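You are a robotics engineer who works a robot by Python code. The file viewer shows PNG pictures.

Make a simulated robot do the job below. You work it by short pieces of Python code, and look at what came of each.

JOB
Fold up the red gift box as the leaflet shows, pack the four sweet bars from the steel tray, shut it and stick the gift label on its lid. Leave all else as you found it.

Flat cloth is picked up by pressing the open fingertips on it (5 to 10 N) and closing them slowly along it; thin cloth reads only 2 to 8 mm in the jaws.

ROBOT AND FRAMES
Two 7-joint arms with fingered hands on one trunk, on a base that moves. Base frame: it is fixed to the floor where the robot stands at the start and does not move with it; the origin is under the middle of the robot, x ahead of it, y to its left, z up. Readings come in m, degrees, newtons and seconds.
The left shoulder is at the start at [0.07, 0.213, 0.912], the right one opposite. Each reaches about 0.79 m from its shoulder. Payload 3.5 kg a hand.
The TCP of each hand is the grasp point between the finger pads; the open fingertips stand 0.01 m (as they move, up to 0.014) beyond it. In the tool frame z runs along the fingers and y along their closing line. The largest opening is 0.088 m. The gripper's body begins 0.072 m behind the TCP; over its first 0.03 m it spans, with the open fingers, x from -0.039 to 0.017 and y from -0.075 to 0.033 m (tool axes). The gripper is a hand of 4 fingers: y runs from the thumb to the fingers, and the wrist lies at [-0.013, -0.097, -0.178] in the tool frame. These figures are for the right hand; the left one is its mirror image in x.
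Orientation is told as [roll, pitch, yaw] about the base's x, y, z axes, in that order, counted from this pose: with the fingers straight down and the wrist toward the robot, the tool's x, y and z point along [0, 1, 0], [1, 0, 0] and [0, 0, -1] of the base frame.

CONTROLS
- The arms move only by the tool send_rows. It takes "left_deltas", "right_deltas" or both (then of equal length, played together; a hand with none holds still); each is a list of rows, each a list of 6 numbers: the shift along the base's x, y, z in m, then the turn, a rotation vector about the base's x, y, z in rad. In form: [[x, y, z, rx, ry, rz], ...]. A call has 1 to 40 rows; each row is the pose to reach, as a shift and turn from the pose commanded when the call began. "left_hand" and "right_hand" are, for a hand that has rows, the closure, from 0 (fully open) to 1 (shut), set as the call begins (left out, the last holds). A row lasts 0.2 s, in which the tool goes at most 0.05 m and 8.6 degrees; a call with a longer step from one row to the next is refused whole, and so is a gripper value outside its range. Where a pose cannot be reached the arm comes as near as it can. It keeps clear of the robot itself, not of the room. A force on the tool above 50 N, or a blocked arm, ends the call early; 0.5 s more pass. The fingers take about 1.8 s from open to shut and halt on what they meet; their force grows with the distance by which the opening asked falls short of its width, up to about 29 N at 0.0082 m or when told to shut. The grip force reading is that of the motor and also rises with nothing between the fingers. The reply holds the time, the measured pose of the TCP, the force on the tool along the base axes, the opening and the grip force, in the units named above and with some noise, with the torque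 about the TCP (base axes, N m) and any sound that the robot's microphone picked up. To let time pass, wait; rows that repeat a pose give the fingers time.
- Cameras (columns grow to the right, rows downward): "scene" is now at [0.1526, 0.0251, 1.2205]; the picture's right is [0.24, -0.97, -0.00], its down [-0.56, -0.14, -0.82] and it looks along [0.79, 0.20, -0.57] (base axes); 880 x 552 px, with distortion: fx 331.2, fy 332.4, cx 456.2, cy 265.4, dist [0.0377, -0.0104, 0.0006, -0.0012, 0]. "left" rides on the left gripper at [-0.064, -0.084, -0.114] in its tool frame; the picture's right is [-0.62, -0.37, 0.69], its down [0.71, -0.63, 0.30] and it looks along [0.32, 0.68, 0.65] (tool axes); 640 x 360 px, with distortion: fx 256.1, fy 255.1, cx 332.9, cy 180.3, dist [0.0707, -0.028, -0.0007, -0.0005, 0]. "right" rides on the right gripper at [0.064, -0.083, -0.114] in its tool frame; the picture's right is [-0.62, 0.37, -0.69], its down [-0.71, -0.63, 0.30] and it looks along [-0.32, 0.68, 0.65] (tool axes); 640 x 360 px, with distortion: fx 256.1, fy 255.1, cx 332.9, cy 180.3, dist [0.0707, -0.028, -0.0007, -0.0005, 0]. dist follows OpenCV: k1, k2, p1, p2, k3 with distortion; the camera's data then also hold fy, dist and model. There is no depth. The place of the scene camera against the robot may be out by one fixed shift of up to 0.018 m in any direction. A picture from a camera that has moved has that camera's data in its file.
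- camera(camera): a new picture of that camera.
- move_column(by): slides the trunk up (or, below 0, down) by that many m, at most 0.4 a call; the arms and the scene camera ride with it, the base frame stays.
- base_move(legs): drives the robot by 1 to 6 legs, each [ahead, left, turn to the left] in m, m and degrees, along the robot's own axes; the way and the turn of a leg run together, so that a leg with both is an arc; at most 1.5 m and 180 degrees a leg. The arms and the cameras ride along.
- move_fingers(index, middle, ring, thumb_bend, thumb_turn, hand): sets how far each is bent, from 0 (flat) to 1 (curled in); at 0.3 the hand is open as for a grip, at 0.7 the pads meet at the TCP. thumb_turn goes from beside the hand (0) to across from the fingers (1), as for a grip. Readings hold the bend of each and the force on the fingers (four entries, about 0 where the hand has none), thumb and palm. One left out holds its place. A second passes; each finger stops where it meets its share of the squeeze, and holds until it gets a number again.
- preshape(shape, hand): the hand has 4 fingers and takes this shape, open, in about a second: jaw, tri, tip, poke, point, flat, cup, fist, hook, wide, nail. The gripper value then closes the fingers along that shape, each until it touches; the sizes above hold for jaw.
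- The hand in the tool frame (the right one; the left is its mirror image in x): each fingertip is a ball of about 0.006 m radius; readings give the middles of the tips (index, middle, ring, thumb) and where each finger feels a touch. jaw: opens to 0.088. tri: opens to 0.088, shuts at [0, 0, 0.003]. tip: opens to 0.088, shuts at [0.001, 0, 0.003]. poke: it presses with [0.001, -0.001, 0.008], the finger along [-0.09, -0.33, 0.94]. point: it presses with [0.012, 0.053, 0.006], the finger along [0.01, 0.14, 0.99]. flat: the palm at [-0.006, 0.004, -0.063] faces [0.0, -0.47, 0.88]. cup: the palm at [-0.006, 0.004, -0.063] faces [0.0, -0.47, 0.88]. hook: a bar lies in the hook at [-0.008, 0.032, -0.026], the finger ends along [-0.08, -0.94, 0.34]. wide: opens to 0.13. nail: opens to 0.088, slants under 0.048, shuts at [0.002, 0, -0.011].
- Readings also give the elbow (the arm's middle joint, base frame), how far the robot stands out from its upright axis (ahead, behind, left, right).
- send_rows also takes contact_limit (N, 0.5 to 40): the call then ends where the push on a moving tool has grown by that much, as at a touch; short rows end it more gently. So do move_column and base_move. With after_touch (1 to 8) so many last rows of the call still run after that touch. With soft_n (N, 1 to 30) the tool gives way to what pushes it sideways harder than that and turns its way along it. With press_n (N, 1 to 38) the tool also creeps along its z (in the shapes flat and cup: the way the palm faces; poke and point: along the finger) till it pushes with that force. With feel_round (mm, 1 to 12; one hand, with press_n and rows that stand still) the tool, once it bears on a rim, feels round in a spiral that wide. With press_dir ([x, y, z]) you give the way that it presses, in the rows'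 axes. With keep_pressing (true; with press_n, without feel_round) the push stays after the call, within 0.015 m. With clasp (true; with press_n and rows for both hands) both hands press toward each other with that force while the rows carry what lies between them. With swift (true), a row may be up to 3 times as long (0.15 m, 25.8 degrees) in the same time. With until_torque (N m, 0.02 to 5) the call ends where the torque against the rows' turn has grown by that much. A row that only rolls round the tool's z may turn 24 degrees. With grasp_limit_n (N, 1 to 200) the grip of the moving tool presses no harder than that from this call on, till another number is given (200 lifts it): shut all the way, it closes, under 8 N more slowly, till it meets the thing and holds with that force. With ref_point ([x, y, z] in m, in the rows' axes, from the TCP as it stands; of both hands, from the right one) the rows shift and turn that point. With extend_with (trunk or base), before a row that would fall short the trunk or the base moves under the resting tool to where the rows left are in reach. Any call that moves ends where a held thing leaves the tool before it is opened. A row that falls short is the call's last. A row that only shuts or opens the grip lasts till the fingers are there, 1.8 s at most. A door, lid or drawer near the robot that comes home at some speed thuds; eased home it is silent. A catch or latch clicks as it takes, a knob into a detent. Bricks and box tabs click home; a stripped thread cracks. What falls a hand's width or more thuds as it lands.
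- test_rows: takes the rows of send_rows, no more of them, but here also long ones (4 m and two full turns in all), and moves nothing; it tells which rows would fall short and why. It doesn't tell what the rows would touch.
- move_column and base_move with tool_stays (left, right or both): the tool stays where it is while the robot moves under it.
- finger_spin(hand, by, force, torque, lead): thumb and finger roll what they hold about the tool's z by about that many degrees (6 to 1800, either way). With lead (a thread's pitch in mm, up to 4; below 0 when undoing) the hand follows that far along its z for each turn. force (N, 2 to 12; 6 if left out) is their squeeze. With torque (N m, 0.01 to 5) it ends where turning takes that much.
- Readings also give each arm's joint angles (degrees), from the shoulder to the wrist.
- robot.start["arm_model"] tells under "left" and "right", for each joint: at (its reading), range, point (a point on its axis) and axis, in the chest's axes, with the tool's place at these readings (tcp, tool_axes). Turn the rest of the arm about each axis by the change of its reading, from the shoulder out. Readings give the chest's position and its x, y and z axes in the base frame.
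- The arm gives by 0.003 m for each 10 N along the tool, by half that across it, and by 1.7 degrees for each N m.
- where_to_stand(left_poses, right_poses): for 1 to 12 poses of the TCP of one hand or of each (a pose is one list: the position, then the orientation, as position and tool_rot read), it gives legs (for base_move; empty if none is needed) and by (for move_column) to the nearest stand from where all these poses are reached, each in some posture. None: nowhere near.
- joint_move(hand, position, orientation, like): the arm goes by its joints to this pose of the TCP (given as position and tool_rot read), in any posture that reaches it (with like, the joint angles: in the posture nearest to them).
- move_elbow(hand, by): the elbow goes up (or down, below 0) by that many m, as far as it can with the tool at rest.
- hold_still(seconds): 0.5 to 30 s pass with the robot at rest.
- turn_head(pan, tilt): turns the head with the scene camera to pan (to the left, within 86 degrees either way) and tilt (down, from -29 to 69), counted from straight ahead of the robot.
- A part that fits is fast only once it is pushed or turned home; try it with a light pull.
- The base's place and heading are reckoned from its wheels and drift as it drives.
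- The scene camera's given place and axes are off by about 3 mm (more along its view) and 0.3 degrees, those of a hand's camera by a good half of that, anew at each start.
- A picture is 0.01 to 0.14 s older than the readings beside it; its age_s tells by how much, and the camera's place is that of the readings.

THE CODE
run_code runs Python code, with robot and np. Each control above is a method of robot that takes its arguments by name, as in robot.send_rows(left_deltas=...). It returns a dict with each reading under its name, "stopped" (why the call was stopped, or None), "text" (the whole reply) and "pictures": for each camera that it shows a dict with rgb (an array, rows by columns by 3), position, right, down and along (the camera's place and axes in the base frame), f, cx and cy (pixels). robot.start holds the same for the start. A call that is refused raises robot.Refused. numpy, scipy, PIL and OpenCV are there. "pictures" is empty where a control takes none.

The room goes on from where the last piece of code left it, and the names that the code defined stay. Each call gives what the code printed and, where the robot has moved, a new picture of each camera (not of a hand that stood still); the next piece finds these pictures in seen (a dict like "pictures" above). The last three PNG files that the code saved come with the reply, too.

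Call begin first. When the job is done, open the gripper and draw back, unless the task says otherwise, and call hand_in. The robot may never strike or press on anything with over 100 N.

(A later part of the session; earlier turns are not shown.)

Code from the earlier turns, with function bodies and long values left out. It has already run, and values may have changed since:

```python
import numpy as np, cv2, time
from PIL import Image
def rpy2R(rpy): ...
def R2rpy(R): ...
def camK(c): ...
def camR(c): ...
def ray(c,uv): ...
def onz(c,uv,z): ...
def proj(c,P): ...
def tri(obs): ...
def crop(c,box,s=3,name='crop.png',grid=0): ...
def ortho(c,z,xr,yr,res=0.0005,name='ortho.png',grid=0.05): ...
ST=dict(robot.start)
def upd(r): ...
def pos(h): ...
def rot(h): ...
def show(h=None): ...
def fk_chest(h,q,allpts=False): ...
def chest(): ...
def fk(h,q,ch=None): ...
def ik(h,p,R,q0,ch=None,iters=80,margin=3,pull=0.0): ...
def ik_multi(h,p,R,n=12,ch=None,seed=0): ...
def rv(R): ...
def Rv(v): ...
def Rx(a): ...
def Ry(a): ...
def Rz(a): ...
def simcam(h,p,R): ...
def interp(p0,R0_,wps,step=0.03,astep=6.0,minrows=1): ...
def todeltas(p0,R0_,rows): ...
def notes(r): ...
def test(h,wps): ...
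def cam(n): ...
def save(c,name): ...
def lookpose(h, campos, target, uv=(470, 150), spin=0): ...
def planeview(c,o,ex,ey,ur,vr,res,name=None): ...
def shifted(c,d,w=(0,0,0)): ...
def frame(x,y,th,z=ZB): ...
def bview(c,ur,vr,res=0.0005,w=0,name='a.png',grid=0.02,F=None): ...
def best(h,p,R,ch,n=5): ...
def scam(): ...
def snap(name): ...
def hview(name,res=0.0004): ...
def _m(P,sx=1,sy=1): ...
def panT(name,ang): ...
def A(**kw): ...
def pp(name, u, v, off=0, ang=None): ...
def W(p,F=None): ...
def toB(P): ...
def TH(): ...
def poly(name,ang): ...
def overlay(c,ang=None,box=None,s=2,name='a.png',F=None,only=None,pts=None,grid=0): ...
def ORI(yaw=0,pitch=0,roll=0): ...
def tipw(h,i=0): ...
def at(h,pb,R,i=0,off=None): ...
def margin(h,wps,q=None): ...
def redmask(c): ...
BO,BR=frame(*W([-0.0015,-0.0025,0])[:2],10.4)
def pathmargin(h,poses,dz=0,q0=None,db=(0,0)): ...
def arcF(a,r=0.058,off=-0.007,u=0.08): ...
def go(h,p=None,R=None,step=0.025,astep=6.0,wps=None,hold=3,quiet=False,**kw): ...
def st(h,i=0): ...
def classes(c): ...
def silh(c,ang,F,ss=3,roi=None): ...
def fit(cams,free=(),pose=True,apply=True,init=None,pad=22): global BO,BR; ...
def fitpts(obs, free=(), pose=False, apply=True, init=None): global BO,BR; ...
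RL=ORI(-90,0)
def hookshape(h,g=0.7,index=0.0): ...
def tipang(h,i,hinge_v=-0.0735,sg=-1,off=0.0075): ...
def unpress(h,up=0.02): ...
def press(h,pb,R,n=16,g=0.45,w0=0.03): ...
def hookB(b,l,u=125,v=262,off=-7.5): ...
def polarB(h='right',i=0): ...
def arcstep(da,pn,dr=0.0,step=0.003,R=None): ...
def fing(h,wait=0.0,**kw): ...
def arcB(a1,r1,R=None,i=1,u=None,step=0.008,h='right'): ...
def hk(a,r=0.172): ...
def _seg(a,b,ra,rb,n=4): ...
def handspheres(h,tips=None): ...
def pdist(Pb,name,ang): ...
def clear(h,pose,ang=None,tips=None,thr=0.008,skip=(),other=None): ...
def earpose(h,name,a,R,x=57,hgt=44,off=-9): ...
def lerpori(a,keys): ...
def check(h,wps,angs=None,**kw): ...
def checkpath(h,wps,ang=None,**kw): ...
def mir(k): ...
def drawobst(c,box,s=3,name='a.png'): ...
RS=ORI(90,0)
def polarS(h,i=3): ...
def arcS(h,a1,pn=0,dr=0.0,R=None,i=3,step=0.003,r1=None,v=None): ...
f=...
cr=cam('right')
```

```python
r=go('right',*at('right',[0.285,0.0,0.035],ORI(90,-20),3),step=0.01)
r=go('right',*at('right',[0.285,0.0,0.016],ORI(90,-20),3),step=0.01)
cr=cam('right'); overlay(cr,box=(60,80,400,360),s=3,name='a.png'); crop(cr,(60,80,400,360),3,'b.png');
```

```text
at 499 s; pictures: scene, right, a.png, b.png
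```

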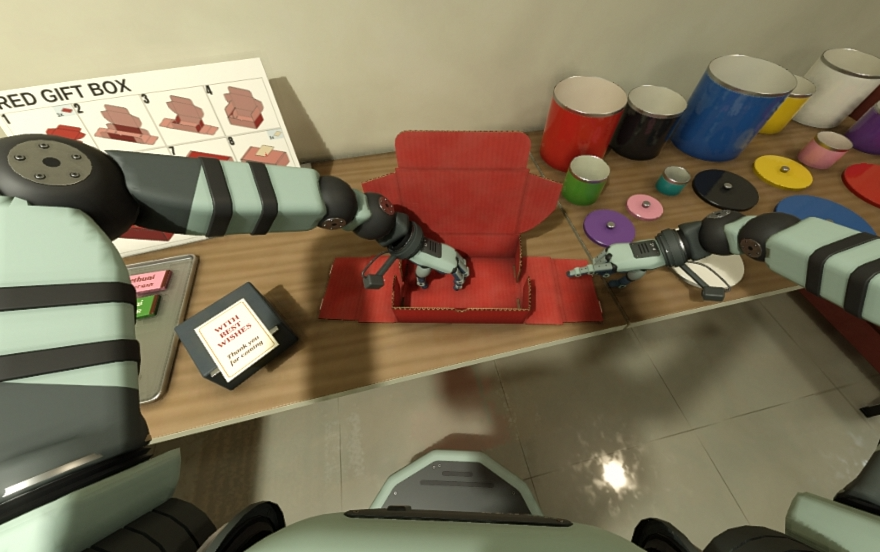

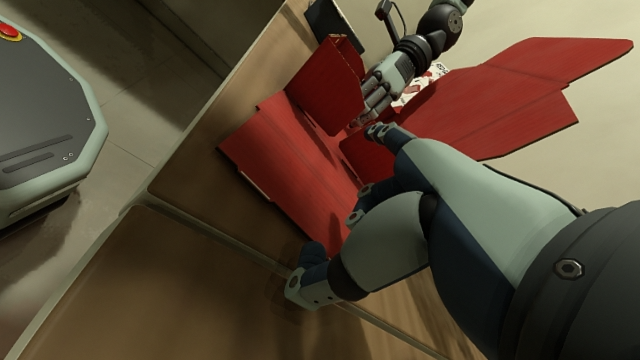

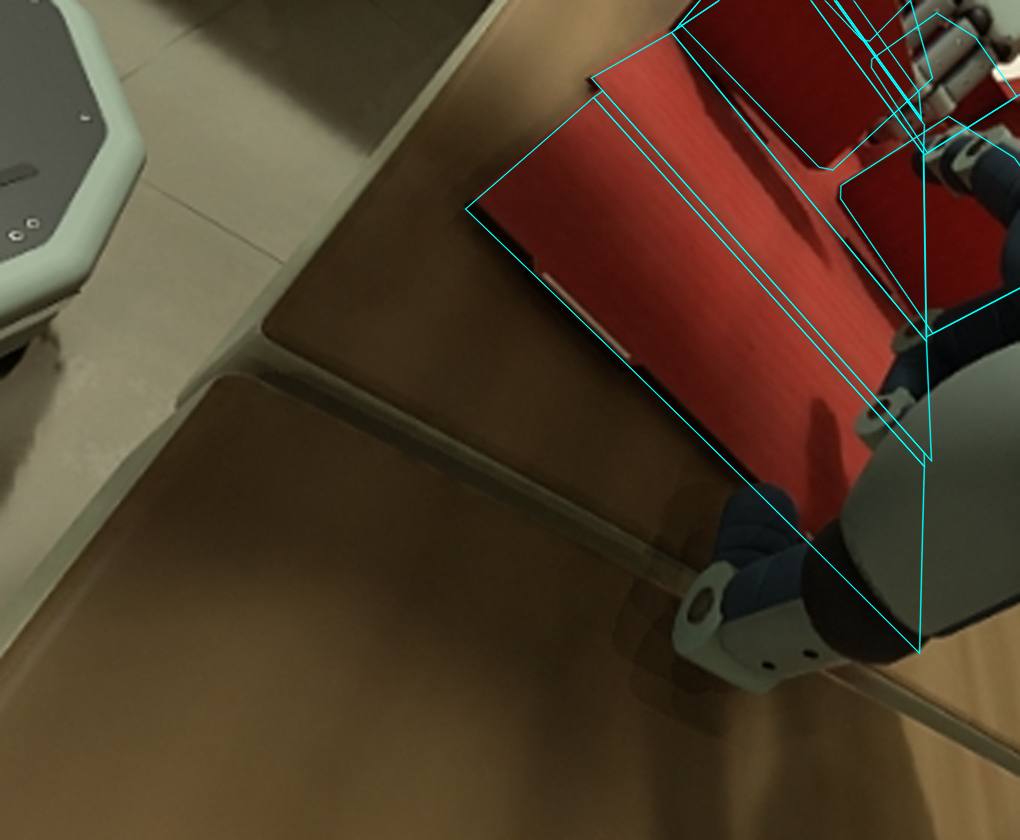

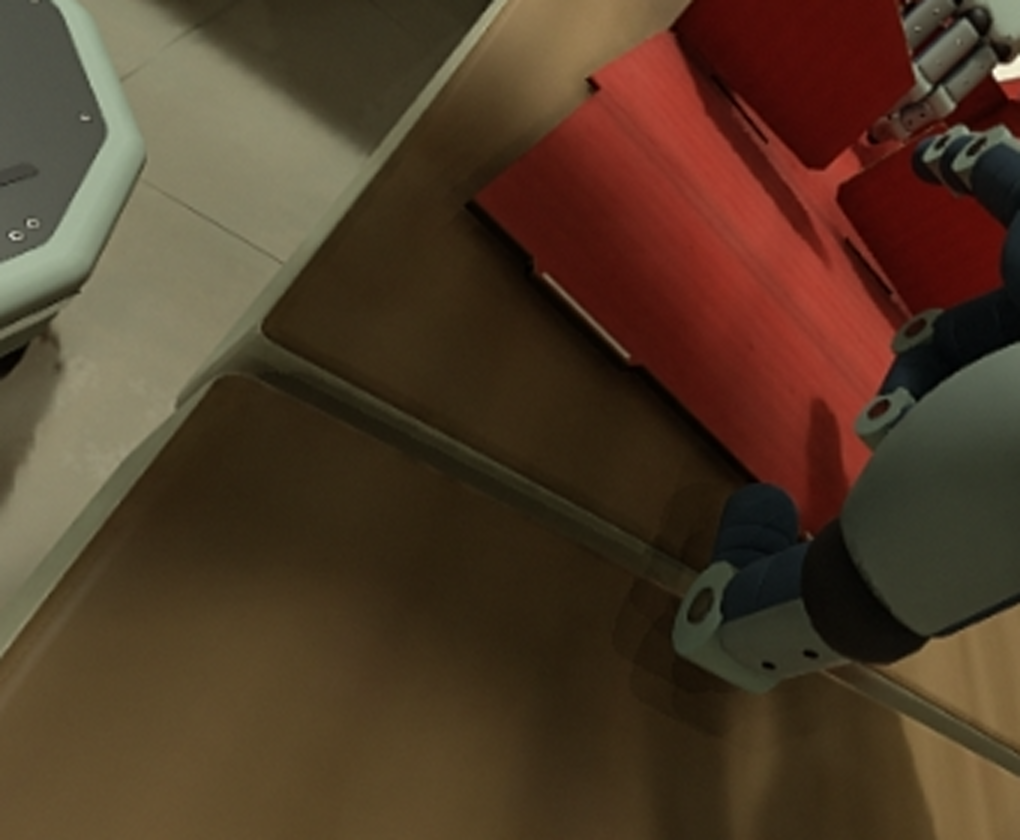

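```python
fing('right',2.0,index=0.0,middle=0.0,ring=0.0)
RS=ORI(90,-10)
r=go('right',*at('right',[0.275,-0.008,0.012],RS,3),step=0.01); print(clear('right',(pos('right'),rot('right')),thr=0.02))
unpress('left',0.085)
go('left',left_hand=0.65); print(ST['left_fingertips'],ST['left_gripper_width'])
pe=pp('FR',113+30,-(73.5+47),-1.5); print(pe)
wps=[(W([pe[0],pe[1],0.095]),RL),(W(pe),RL)]
print(checkpath('left',wps))
```

```text
right tips [[11, 81, -21], [-9, 76, -8], [-26, 68, -11], [1, -23, -12]] [0.0, 0.12, 0.15, 0.38, 1.0] [0.0, 0.0, 0.1, 0.1, 0.1, 0.0] []
{'thumbtip-IR': 13.2, 'thumbtip-table': 7.5, 'thumb-table': 6.9}
[[-0.0058, 0.0207, 0.0025], [0.0087, 0.022, 0.0043], [0.0222, 0.0217, -0.0007], [0.0001, -0.0219, 0.0017]] 0.0321
[ 0.1166 -0.0492  0.0501]
({}, [41, 41, 39, 34, 29, 29, 28])
at 509 s; pictures: scene, right, left
```

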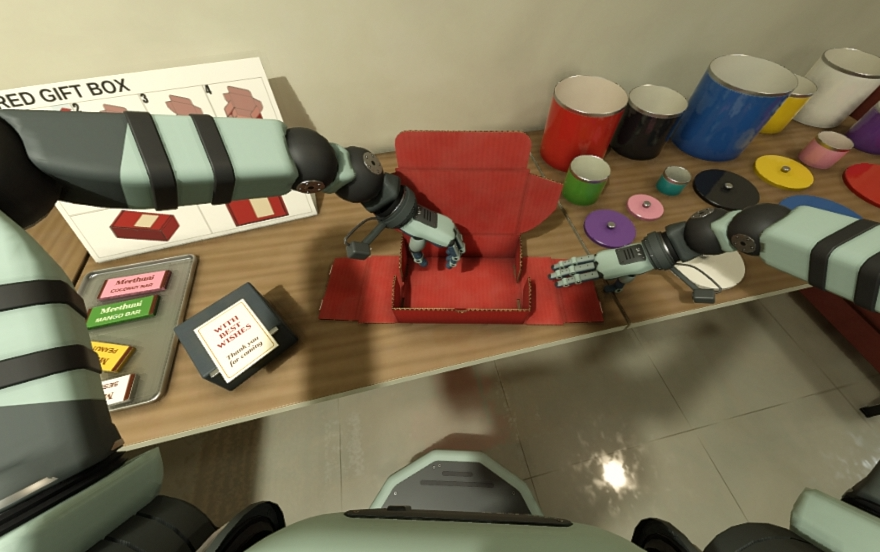

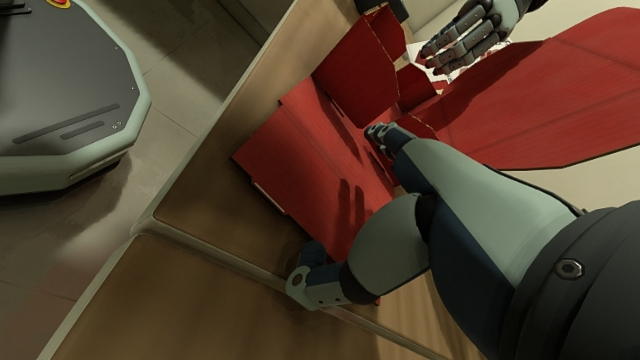

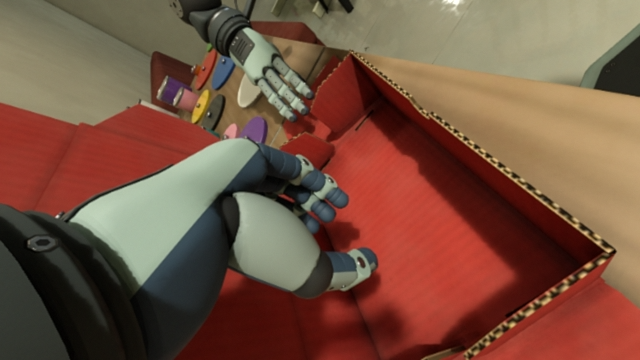

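```python
r=go('right',*at('right',[0.277,0.0,0.009],RS,3),step=0.01)
r=go('left',wps=wps[:1]); r=go('left',wps=wps[1:],step=0.01)
r=go('left',left_hand=1.0,grasp_limit_n=8); print(ST['left_gripper_width'],ST['left_finger forces'],ST['left_ft_force'])
r=go('left',pos('left')+[0,0,0.018],step=0.004); print(ST['left_gripper_width'],ST['left_finger forces'],ST['left_ft_force'])
cr=cam('right'); overlay(cr,box=(60,80,400,360),s=3,name='a.png');
```

```text
0.0014 [3.3, 1.8, 0.5, 0.0, 5.5, 0.0] [0.9, 0.1, -0.5]
0.001 [3.9, 1.8, 0.9, 0.1, 6.6, 0.0] [0.0, -0.1, 0.2]
at 518 s; pictures: scene, right, left, a.png
```

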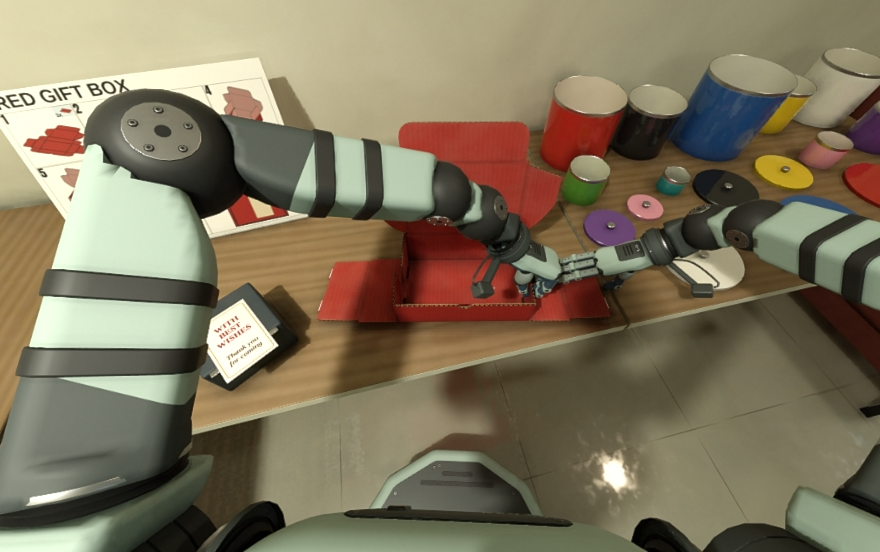

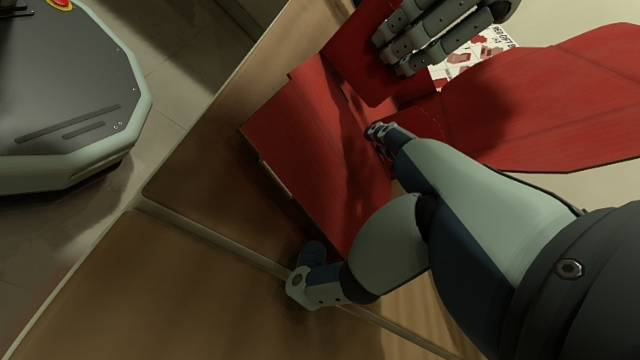

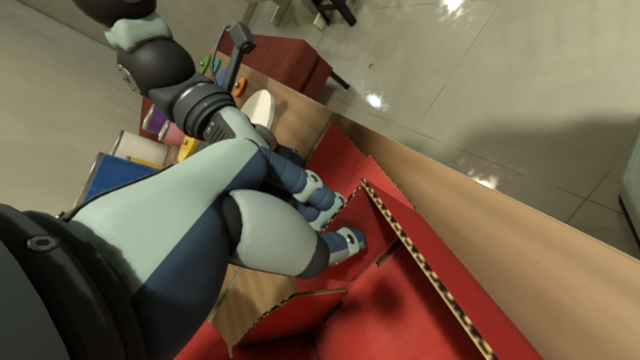

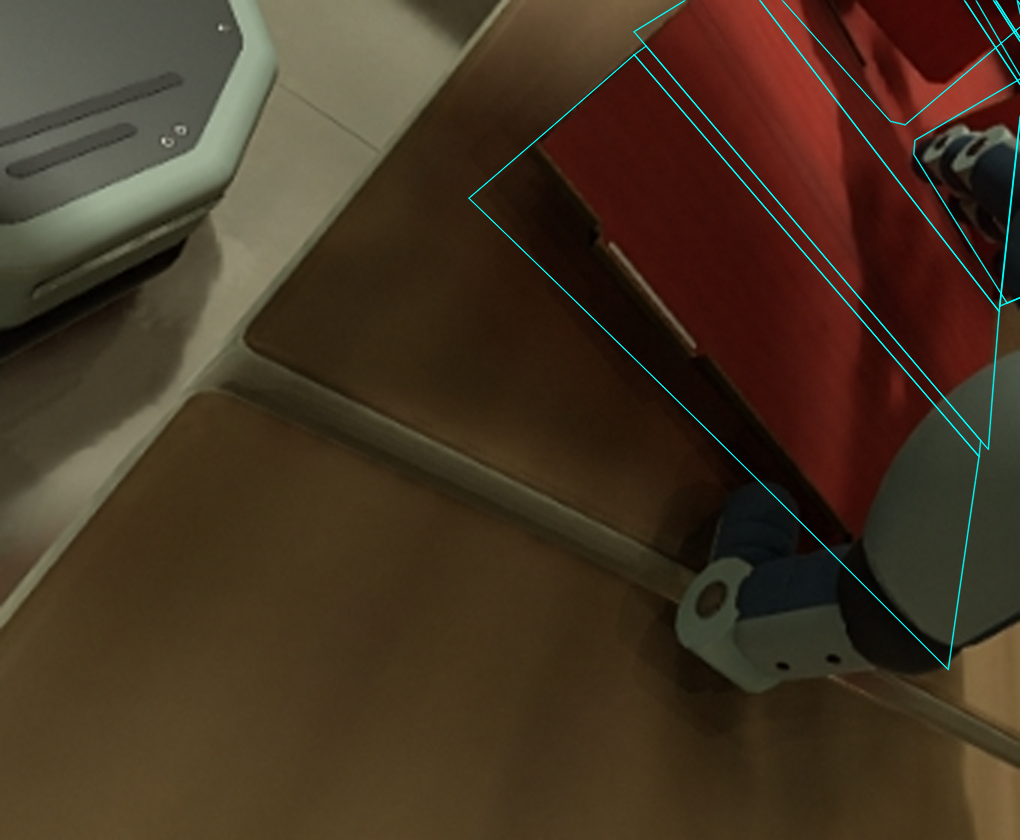

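```python
def onplane(c,uv,axis,val):
    d=ray(c,uv)[0]@BR; p=toB(c['position']); t=(val-p[axis])/d[axis]; return p+t*d
for px in ((60+538/3,80+145/3),(60+708/3,80+353/3),(60+850/3,80+538/3)): print(np.round(onplane(cr,px,0,0.257)*1000,1))
st('right',3)
```

```text
[257.  -66.7  16.7]
[257.  -23.1  11.8]
[257.   27.    4.6]
right tip [278.4   1.1   9.6] F [-0.3 -0.9 -0.3] ff [0.0, 0.0, 0.0, 0.0, 0.0, 0.1] touch None J [ 114   52   38   86   21  -52 -126]
at 518 s; pictures: none, as the robot has not moved
```

```python
r=go('left',pos('left')+[0,0,0.014],step=0.004); print(ST['left_gripper_width'],ST['left_finger forces'],ST['left_ft_force'])
r=go('right',*at('right',[0.273,-0.005,0.0075],RS,3),step=0.004); st('right',3)
cr=cam('right'); o=overlay(cr,box=(160,60,420,340),s=4,name=None,only=[],grid=20)
for hh in (0,0.01,0.02,0.03):
    uv=((proj(cr,W(np.array([[0.257,v,hh] for v in np.linspace(-0.068,0.068,9)])))-[160,60]+.5)*4).astype(int)
    for q in uv: cv2.circle(o,tuple(q),2,(0,255,255),-1)
    cv2.putText(o,str(hh),tuple(uv[0]),0,.4,(255,255,0),1)
Image.fromarray(o).save('a.png')
```

```text
0.001 [3.9, 1.5, 1.1, 0.0, 6.7, 0.0] [0.4, -0.3, -1.2]
right tip [270.9  -7.4   8.2] F [-0.1  0.4 -0.2] ff [0.1, 0.0, 0.0, 0.0, 0.0, 0.0] touch None J [ 114   53   38   89   21  -50 -126]
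at 522 s; pictures: scene, right, left, a.png
```

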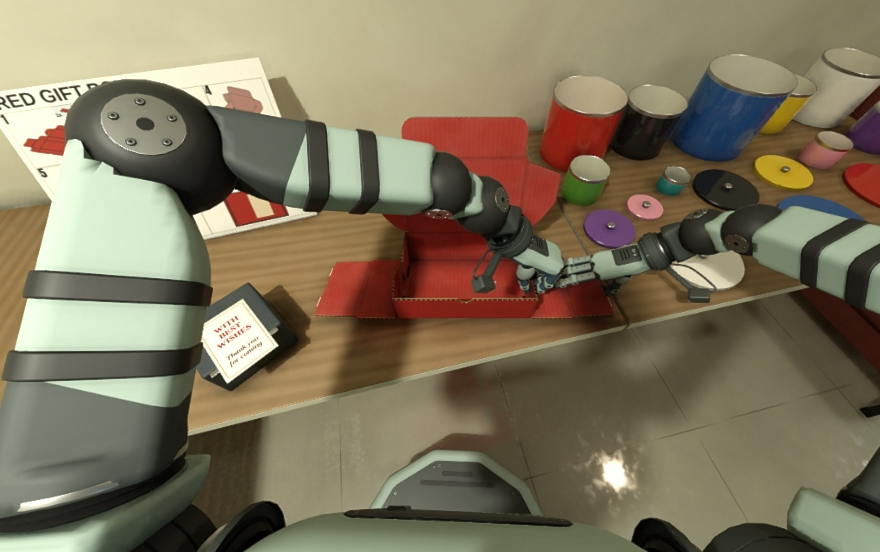

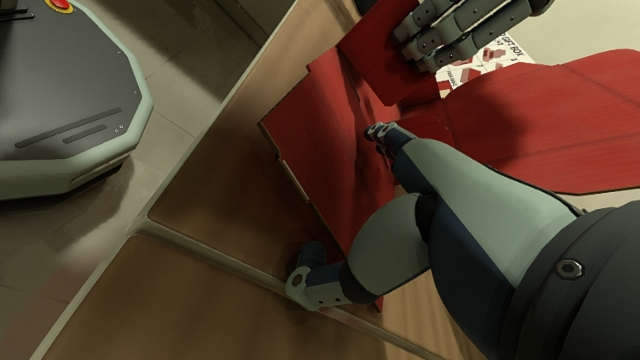

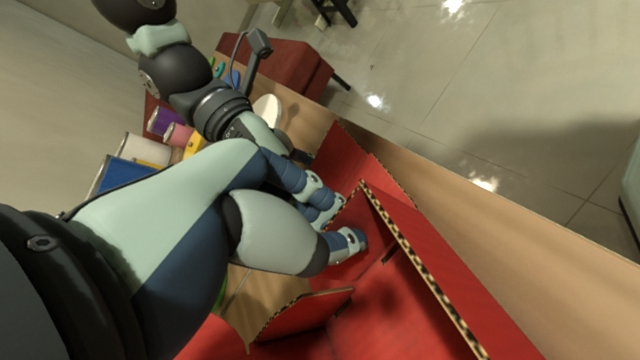

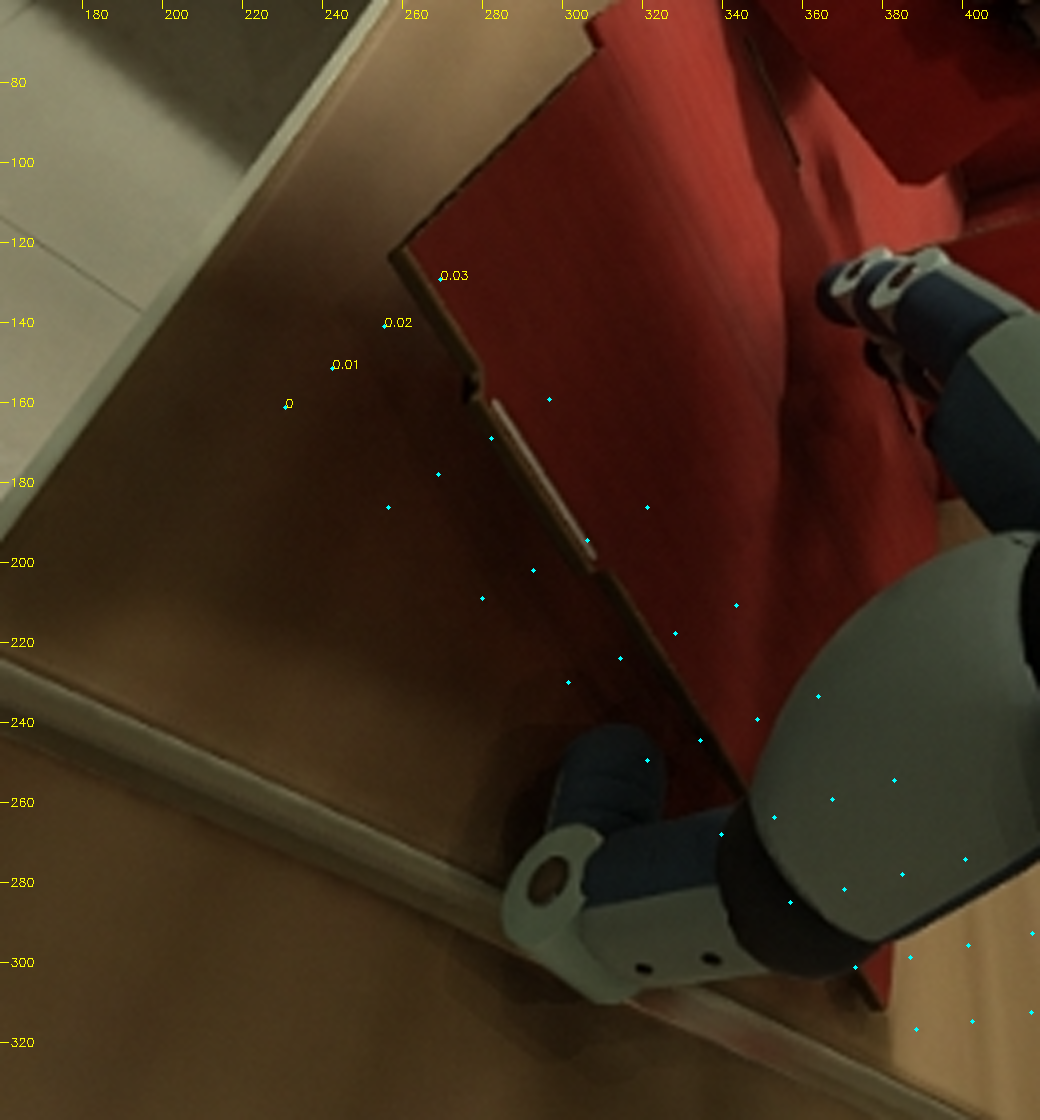

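```python
r=go('right',*at('right',[0.269,-0.012,0.006],RS,3),step=0.003); st('right',3)
r=go('right',*at('right',[0.252,-0.012,0.0062],RS,3),step=0.002); st('right',3)
cr=cam('right'); crop(cr,(220,160,420,360),5,'a.png');
```

```text
right tip [269.4 -11.8   4.6] F [ 0.8 -0.4  0.8] ff [0.0, 0.0, 0.1, 0.1, 0.0, 0.0] touch None J [ 115   54   38   91   21  -48 -126]
right tip [253.  -11.4   7.7] F [ 0.2  0.6 -0.2] ff [0.0, 0.0, 0.1, 0.1, 0.1, 0.0] touch None J [ 113   54   42   92   22  -47 -125]
at 525 s; pictures: scene, right, a.png
```

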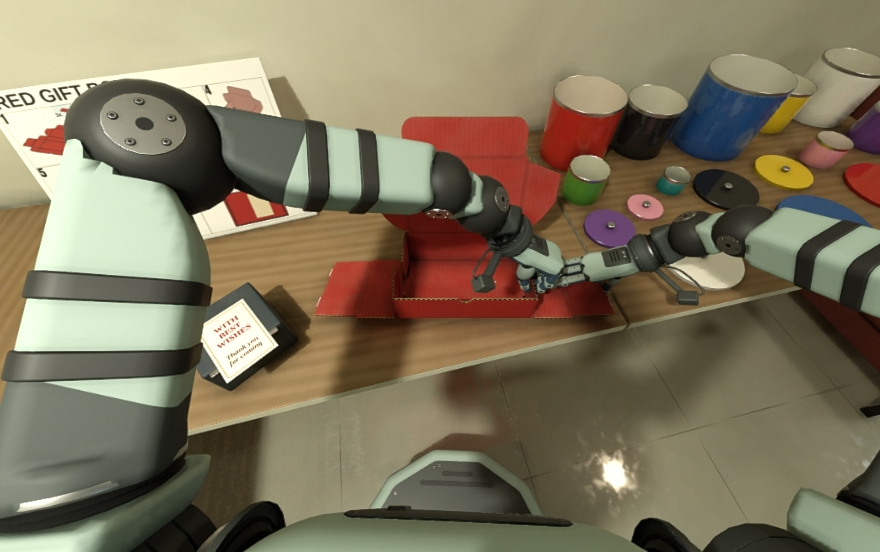

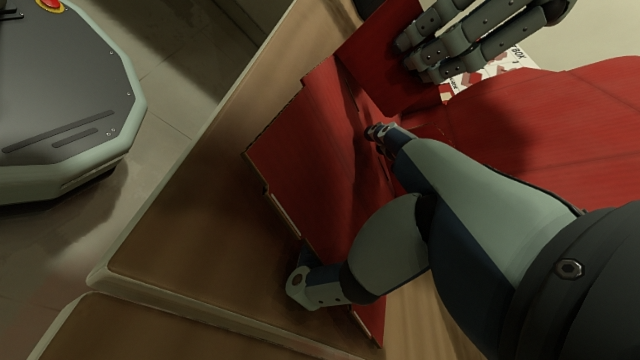

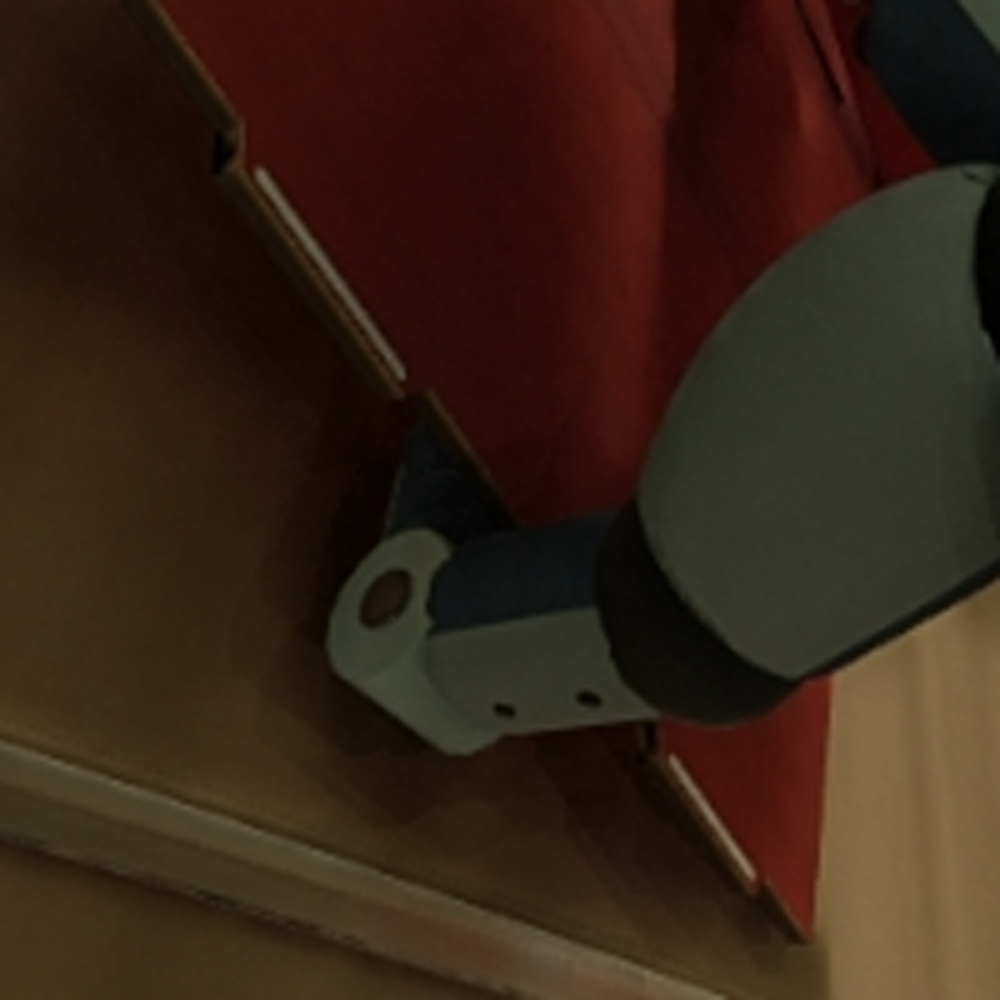

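```python
r=go('right',*at('right',[0.249,-0.012,0.0065],RS,3),step=0.002); st('right',3)
r=go('left',W(pe+[0,0,0.001]),RL,step=0.004); print(ST['left_ft_force']); st('right',3)
r=go('left',left_hand=0.65,grasp_limit_n=200)
r=go('left',wps=[(W([pe[0],pe[1],0.095]),RL)],step=0.01)
r=go('left',wps=[(W([-0.045,-0.005,0.095]),RL)],left_hand=0.45)
cr=cam('right'); crop(cr,(220,160,420,360),5,'a.png'); st('right',3)
S=scam(); fit([S],['B'],init=dict(SR=5),apply=False)
```

```text
right tip [247.8 -11.8   6.8] F [ 1.4 -0.1 -0.1] ff [0.1, 0.1, 0.0, 0.0, 1.1, 0.0] touch [None, None, None, [-0.0017, -0.0317, -0.0237]] J [ 113   54   42   93   22  -46 -125]
[-0.2, -0.1, 0.2]
right tip [247.7 -11.8   6.8] F [0.2 0.9 0.2] ff [0.1, 0.0, 0.0, 0.1, 0.8, 0.1] touch [None, None, None, [-0.0026, -0.0322, -0.0212]] J [ 113   54   42   93   22  -46 -125]
right tip [247.1 -12.3   6.9] F [-0.1  0.  -0.1] ff [0.1, 0.0, 0.0, 0.0, 0.3, 0.1] touch None J [ 113   54   42   93   22  -46 -125]
fit: shift(box mm) [ 1.6 -6.8] turn 1.95 {'B': np.float64(87.1)} cost 286.3
at 535 s; pictures: scene, right, left, a.png
```

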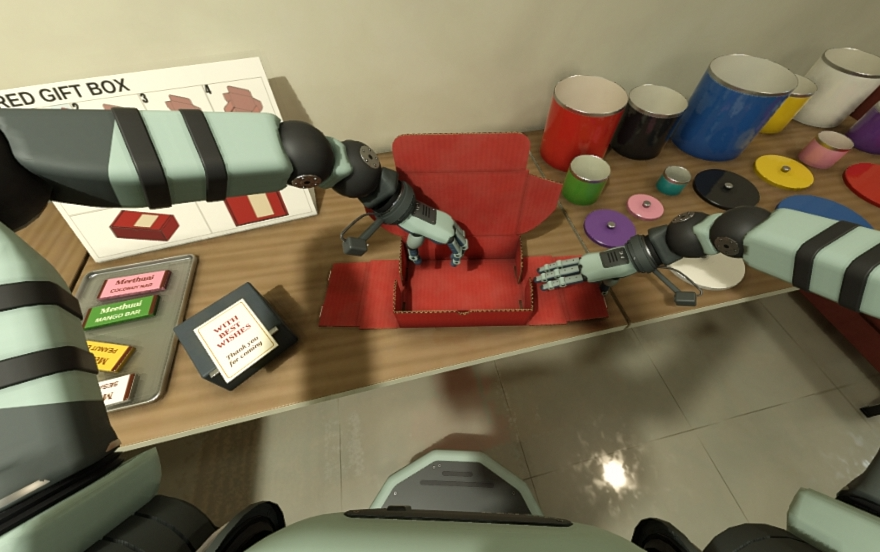

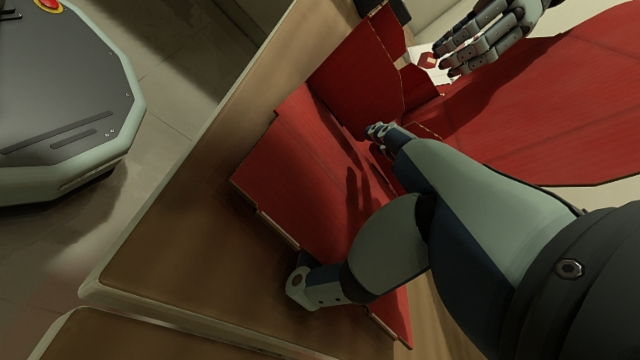

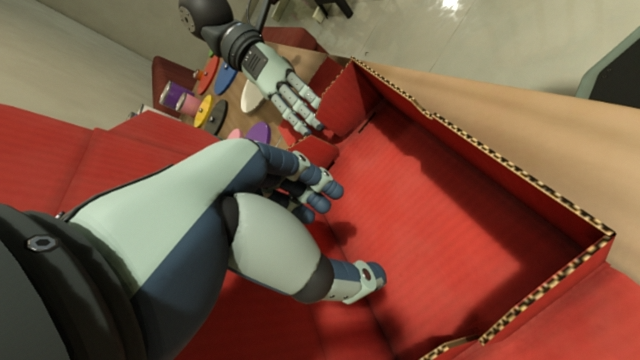

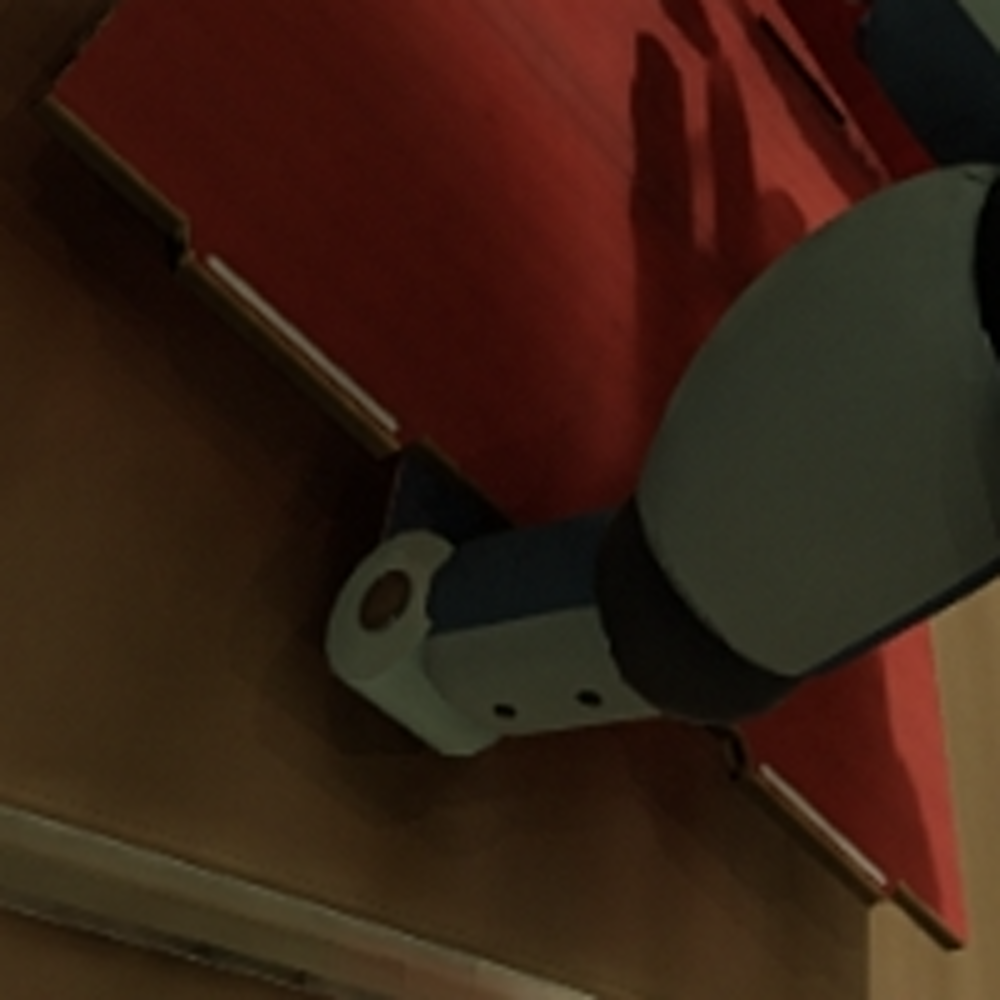

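```python
fit([S],['B'],init=dict(SR=5))
RL=ORI(-90,0); press('left',[-0.045,-0.005],RL,15,w0=0.03)
print(polarS('right'))
arcS('right',20,r1=0.131,R=ORI(90,-12),step=0.005); arcS('right',40,r1=0.128,step=0.005); arcS('right',60,r1=0.125,step=0.005); arcS('right',78,r1=0.123,step=0.005)
cl=cam('left'); cr=cam('right'); S=scam(); a=A(SR=72,RR=7,IR=7); overlay(cl,a,name='a.png'); overlay(S,a,box=(300,180,620,360),s=4,name='b.png');
```

```text
fit: shift(box mm) [ 1.6 -6.8] turn 1.95 {'B': np.float64(87.1)} cost 286.3
left tip [-14.2  -7.5   5.7] F [-1.3 -0.5 15.1] ff [2.9, 4.4, 0.1, 0.0, 7.5, 0.0] touch [[-0.0078, 0.0326, 0.0094], [0.0081, 0.0279, 0.0094], None, [-0.0022, -0.0365, 0.0081]] J [116  27  45 103  14 -21 -93]
(np.float64(0.12864525136669136), np.float64(3.532874407257222))
r 132.4 a 18.8 Frad 0.1 Ftan 1.7 [0.1, 0.1, 0.0, 0.0, 0.8, 0.1] [None, None, None, [0.0015, -0.0186, -0.0163]] [0.0004, -0.0228, -0.0117]
r 127.2 a 40.9 Frad 1.5 Ftan 1.3 [0.1, 0.1, 0.0, 0.1, 0.9, 0.1] [None, None, None, [0.0015, -0.0181, -0.0137]] [0.0004, -0.0228, -0.0117]
r 125.6 a 59.5 Frad 1.1 Ftan 0.8 [0.0, 0.0, 0.0, 0.1, 1.1, 0.0] [None, None, None, [0.0013, -0.018, -0.0118]] [0.0004, -0.0228, -0.0117]
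r 122.3 a 78.2 Frad 0.9 Ftan 0.5 [0.0, 0.0, 0.1, 0.0, 1.0, 0.0] [None, None, None, [-0.0008, -0.0176, -0.0083]] [0.0004, -0.0228, -0.0117]
at 551 s; pictures: scene, right, left, a.png, b.png
```

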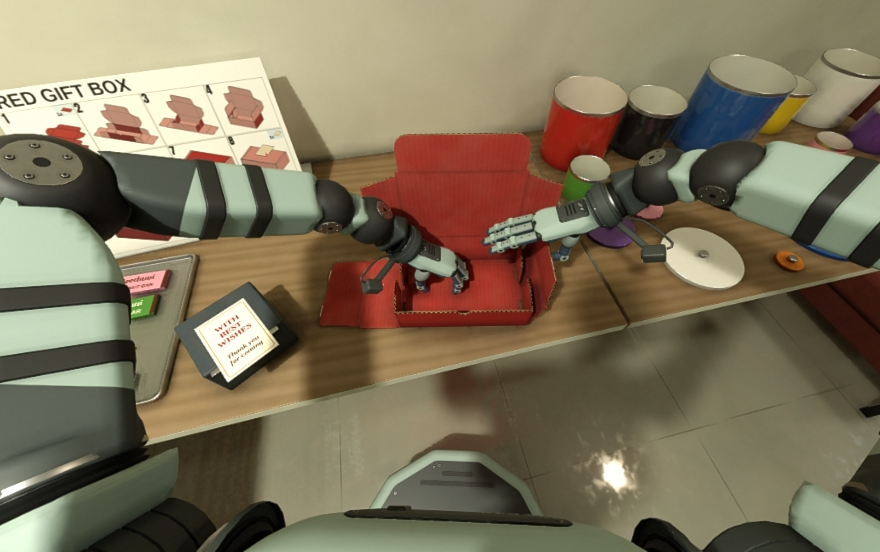

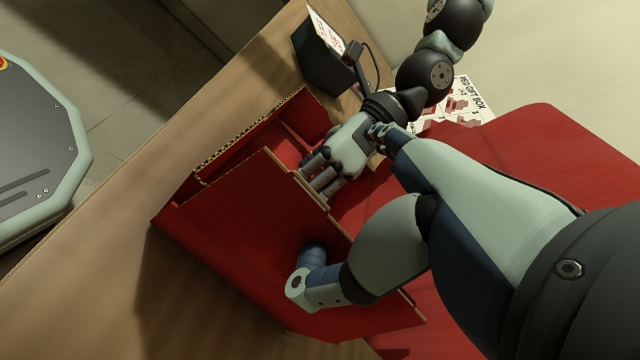

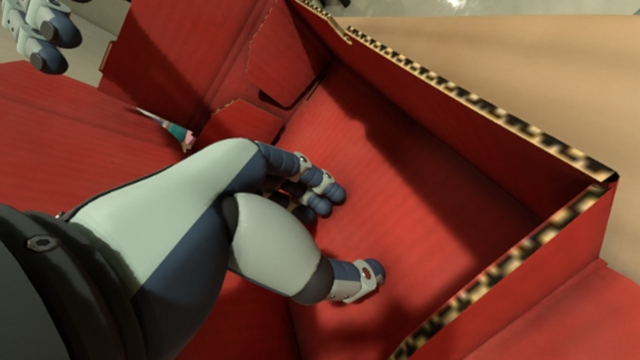

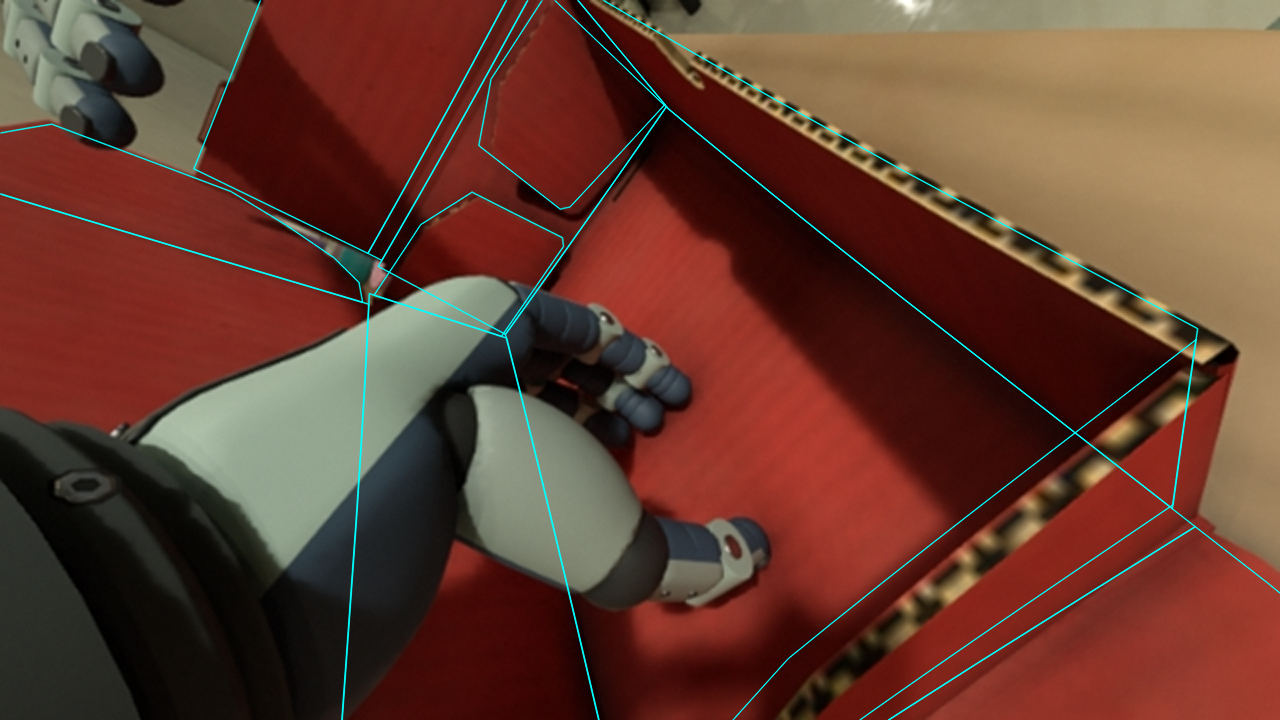

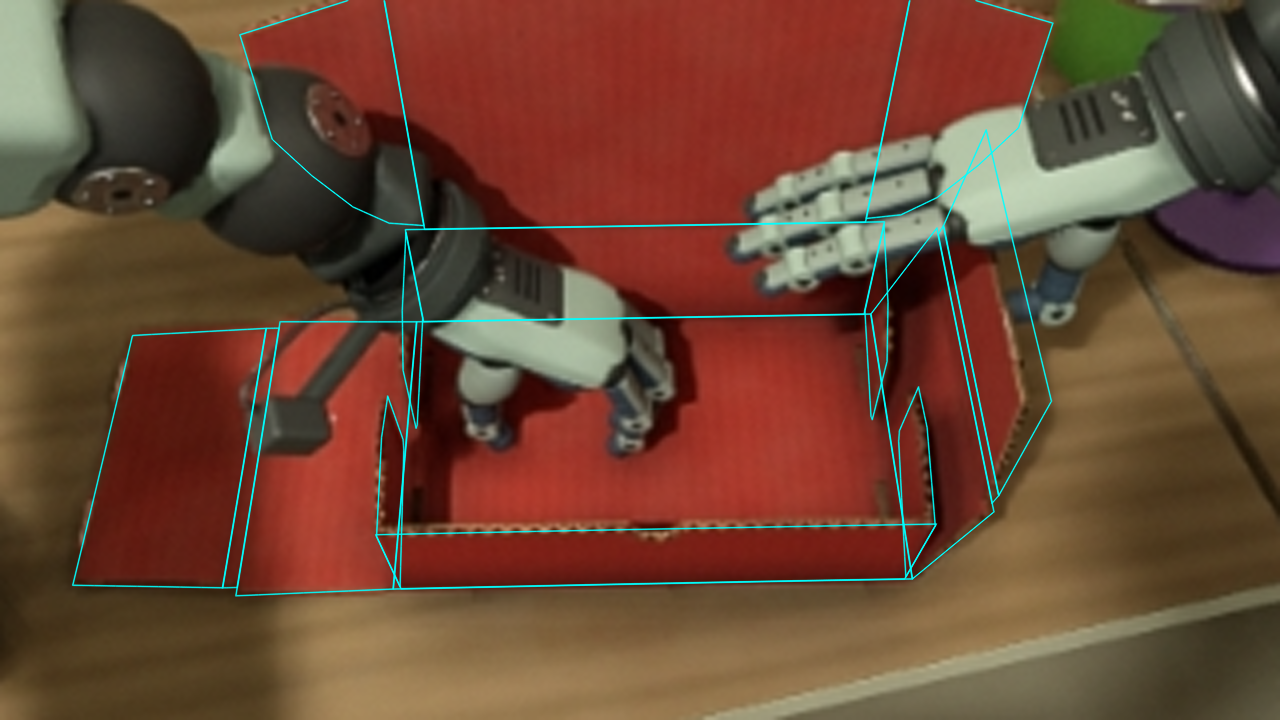

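```python
def sideang(s,wall,th):
    k='R' if s>0 else 'L'; return A(**{'S'+k:wall,'R'+k:th/2,'I'+k:th/2})
def flappt(s,wall,th,r=48,off=-9.5,v=0):
    k='R' if s>0 else 'L'; return pp('I'+k,s*(192.5+r),v,off,sideang(s,wall,th))
vt=toB(tipw('right',3))[1]*1000
seq=[(80,20,-15),(86,20,-18),(90,22,-20),(90,32,-22),(90,42,-25),(90,52,-27),(90,62,-28)]
wps=[at('right',flappt(1,w_,th,48,v=vt),ORI(90,pt),3) for w_,th,pt in seq]
print(check('right',wps,[sideang(1,w_,th) for w_,th,pt in seq]),margin('right',wps))
r=go('right',wps=wps[:3],step=0.005); st('right',3)
r=go('right',wps=wps[3:5],step=0.005); st('right',3)
r=go('right',wps=wps[5:],step=0.005); st('right',3)
cl=cam('left'); cr=cam('right'); S=scam(); a=sideang(1,90,62); overlay(cr,a,name='a.png'); overlay(S,a,box=(300,180,620,360),s=4,name='b.png');
```

```text
{'thumbtip-IR': 0.0, 'thumb-IR': 2.3} ([42, 41, 41, 41, 41, 41, 41], array([ 108.,   47.,   60.,  103.,    7.,  -39., -101.]))
right tip [105.7 -12.1 124.6] F [-0.1  0.   0.5] ff [0.0, 0.0, 0.0, 0.1, 0.9, 0.0] touch [None, None, None, [-0.0023, -0.018, -0.0052]] J [ 116   48   58  103   17  -42 -102]
right tip [ 91.3 -14.  116.2] F [ 2.8 -0.2  1.3] ff [0.1, 0.0, 0.1, 0.0, 2.3, 0.0] touch [None, None, None, [-0.0022, -0.0193, -0.0048]] J [ 111   49   60  104   12  -41 -101]
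right tip [ 74.5 -10.5 108. ] F [1.1 0.  1.1] ff [0.0, 0.1, 0.1, 0.0, 1.8, 0.0] touch [None, None, None, [-0.001, -0.0183, -0.0047]] J [ 107   48   61  103    8  -39 -101]
at 557 s; pictures: scene, right, a.png, b.png
```

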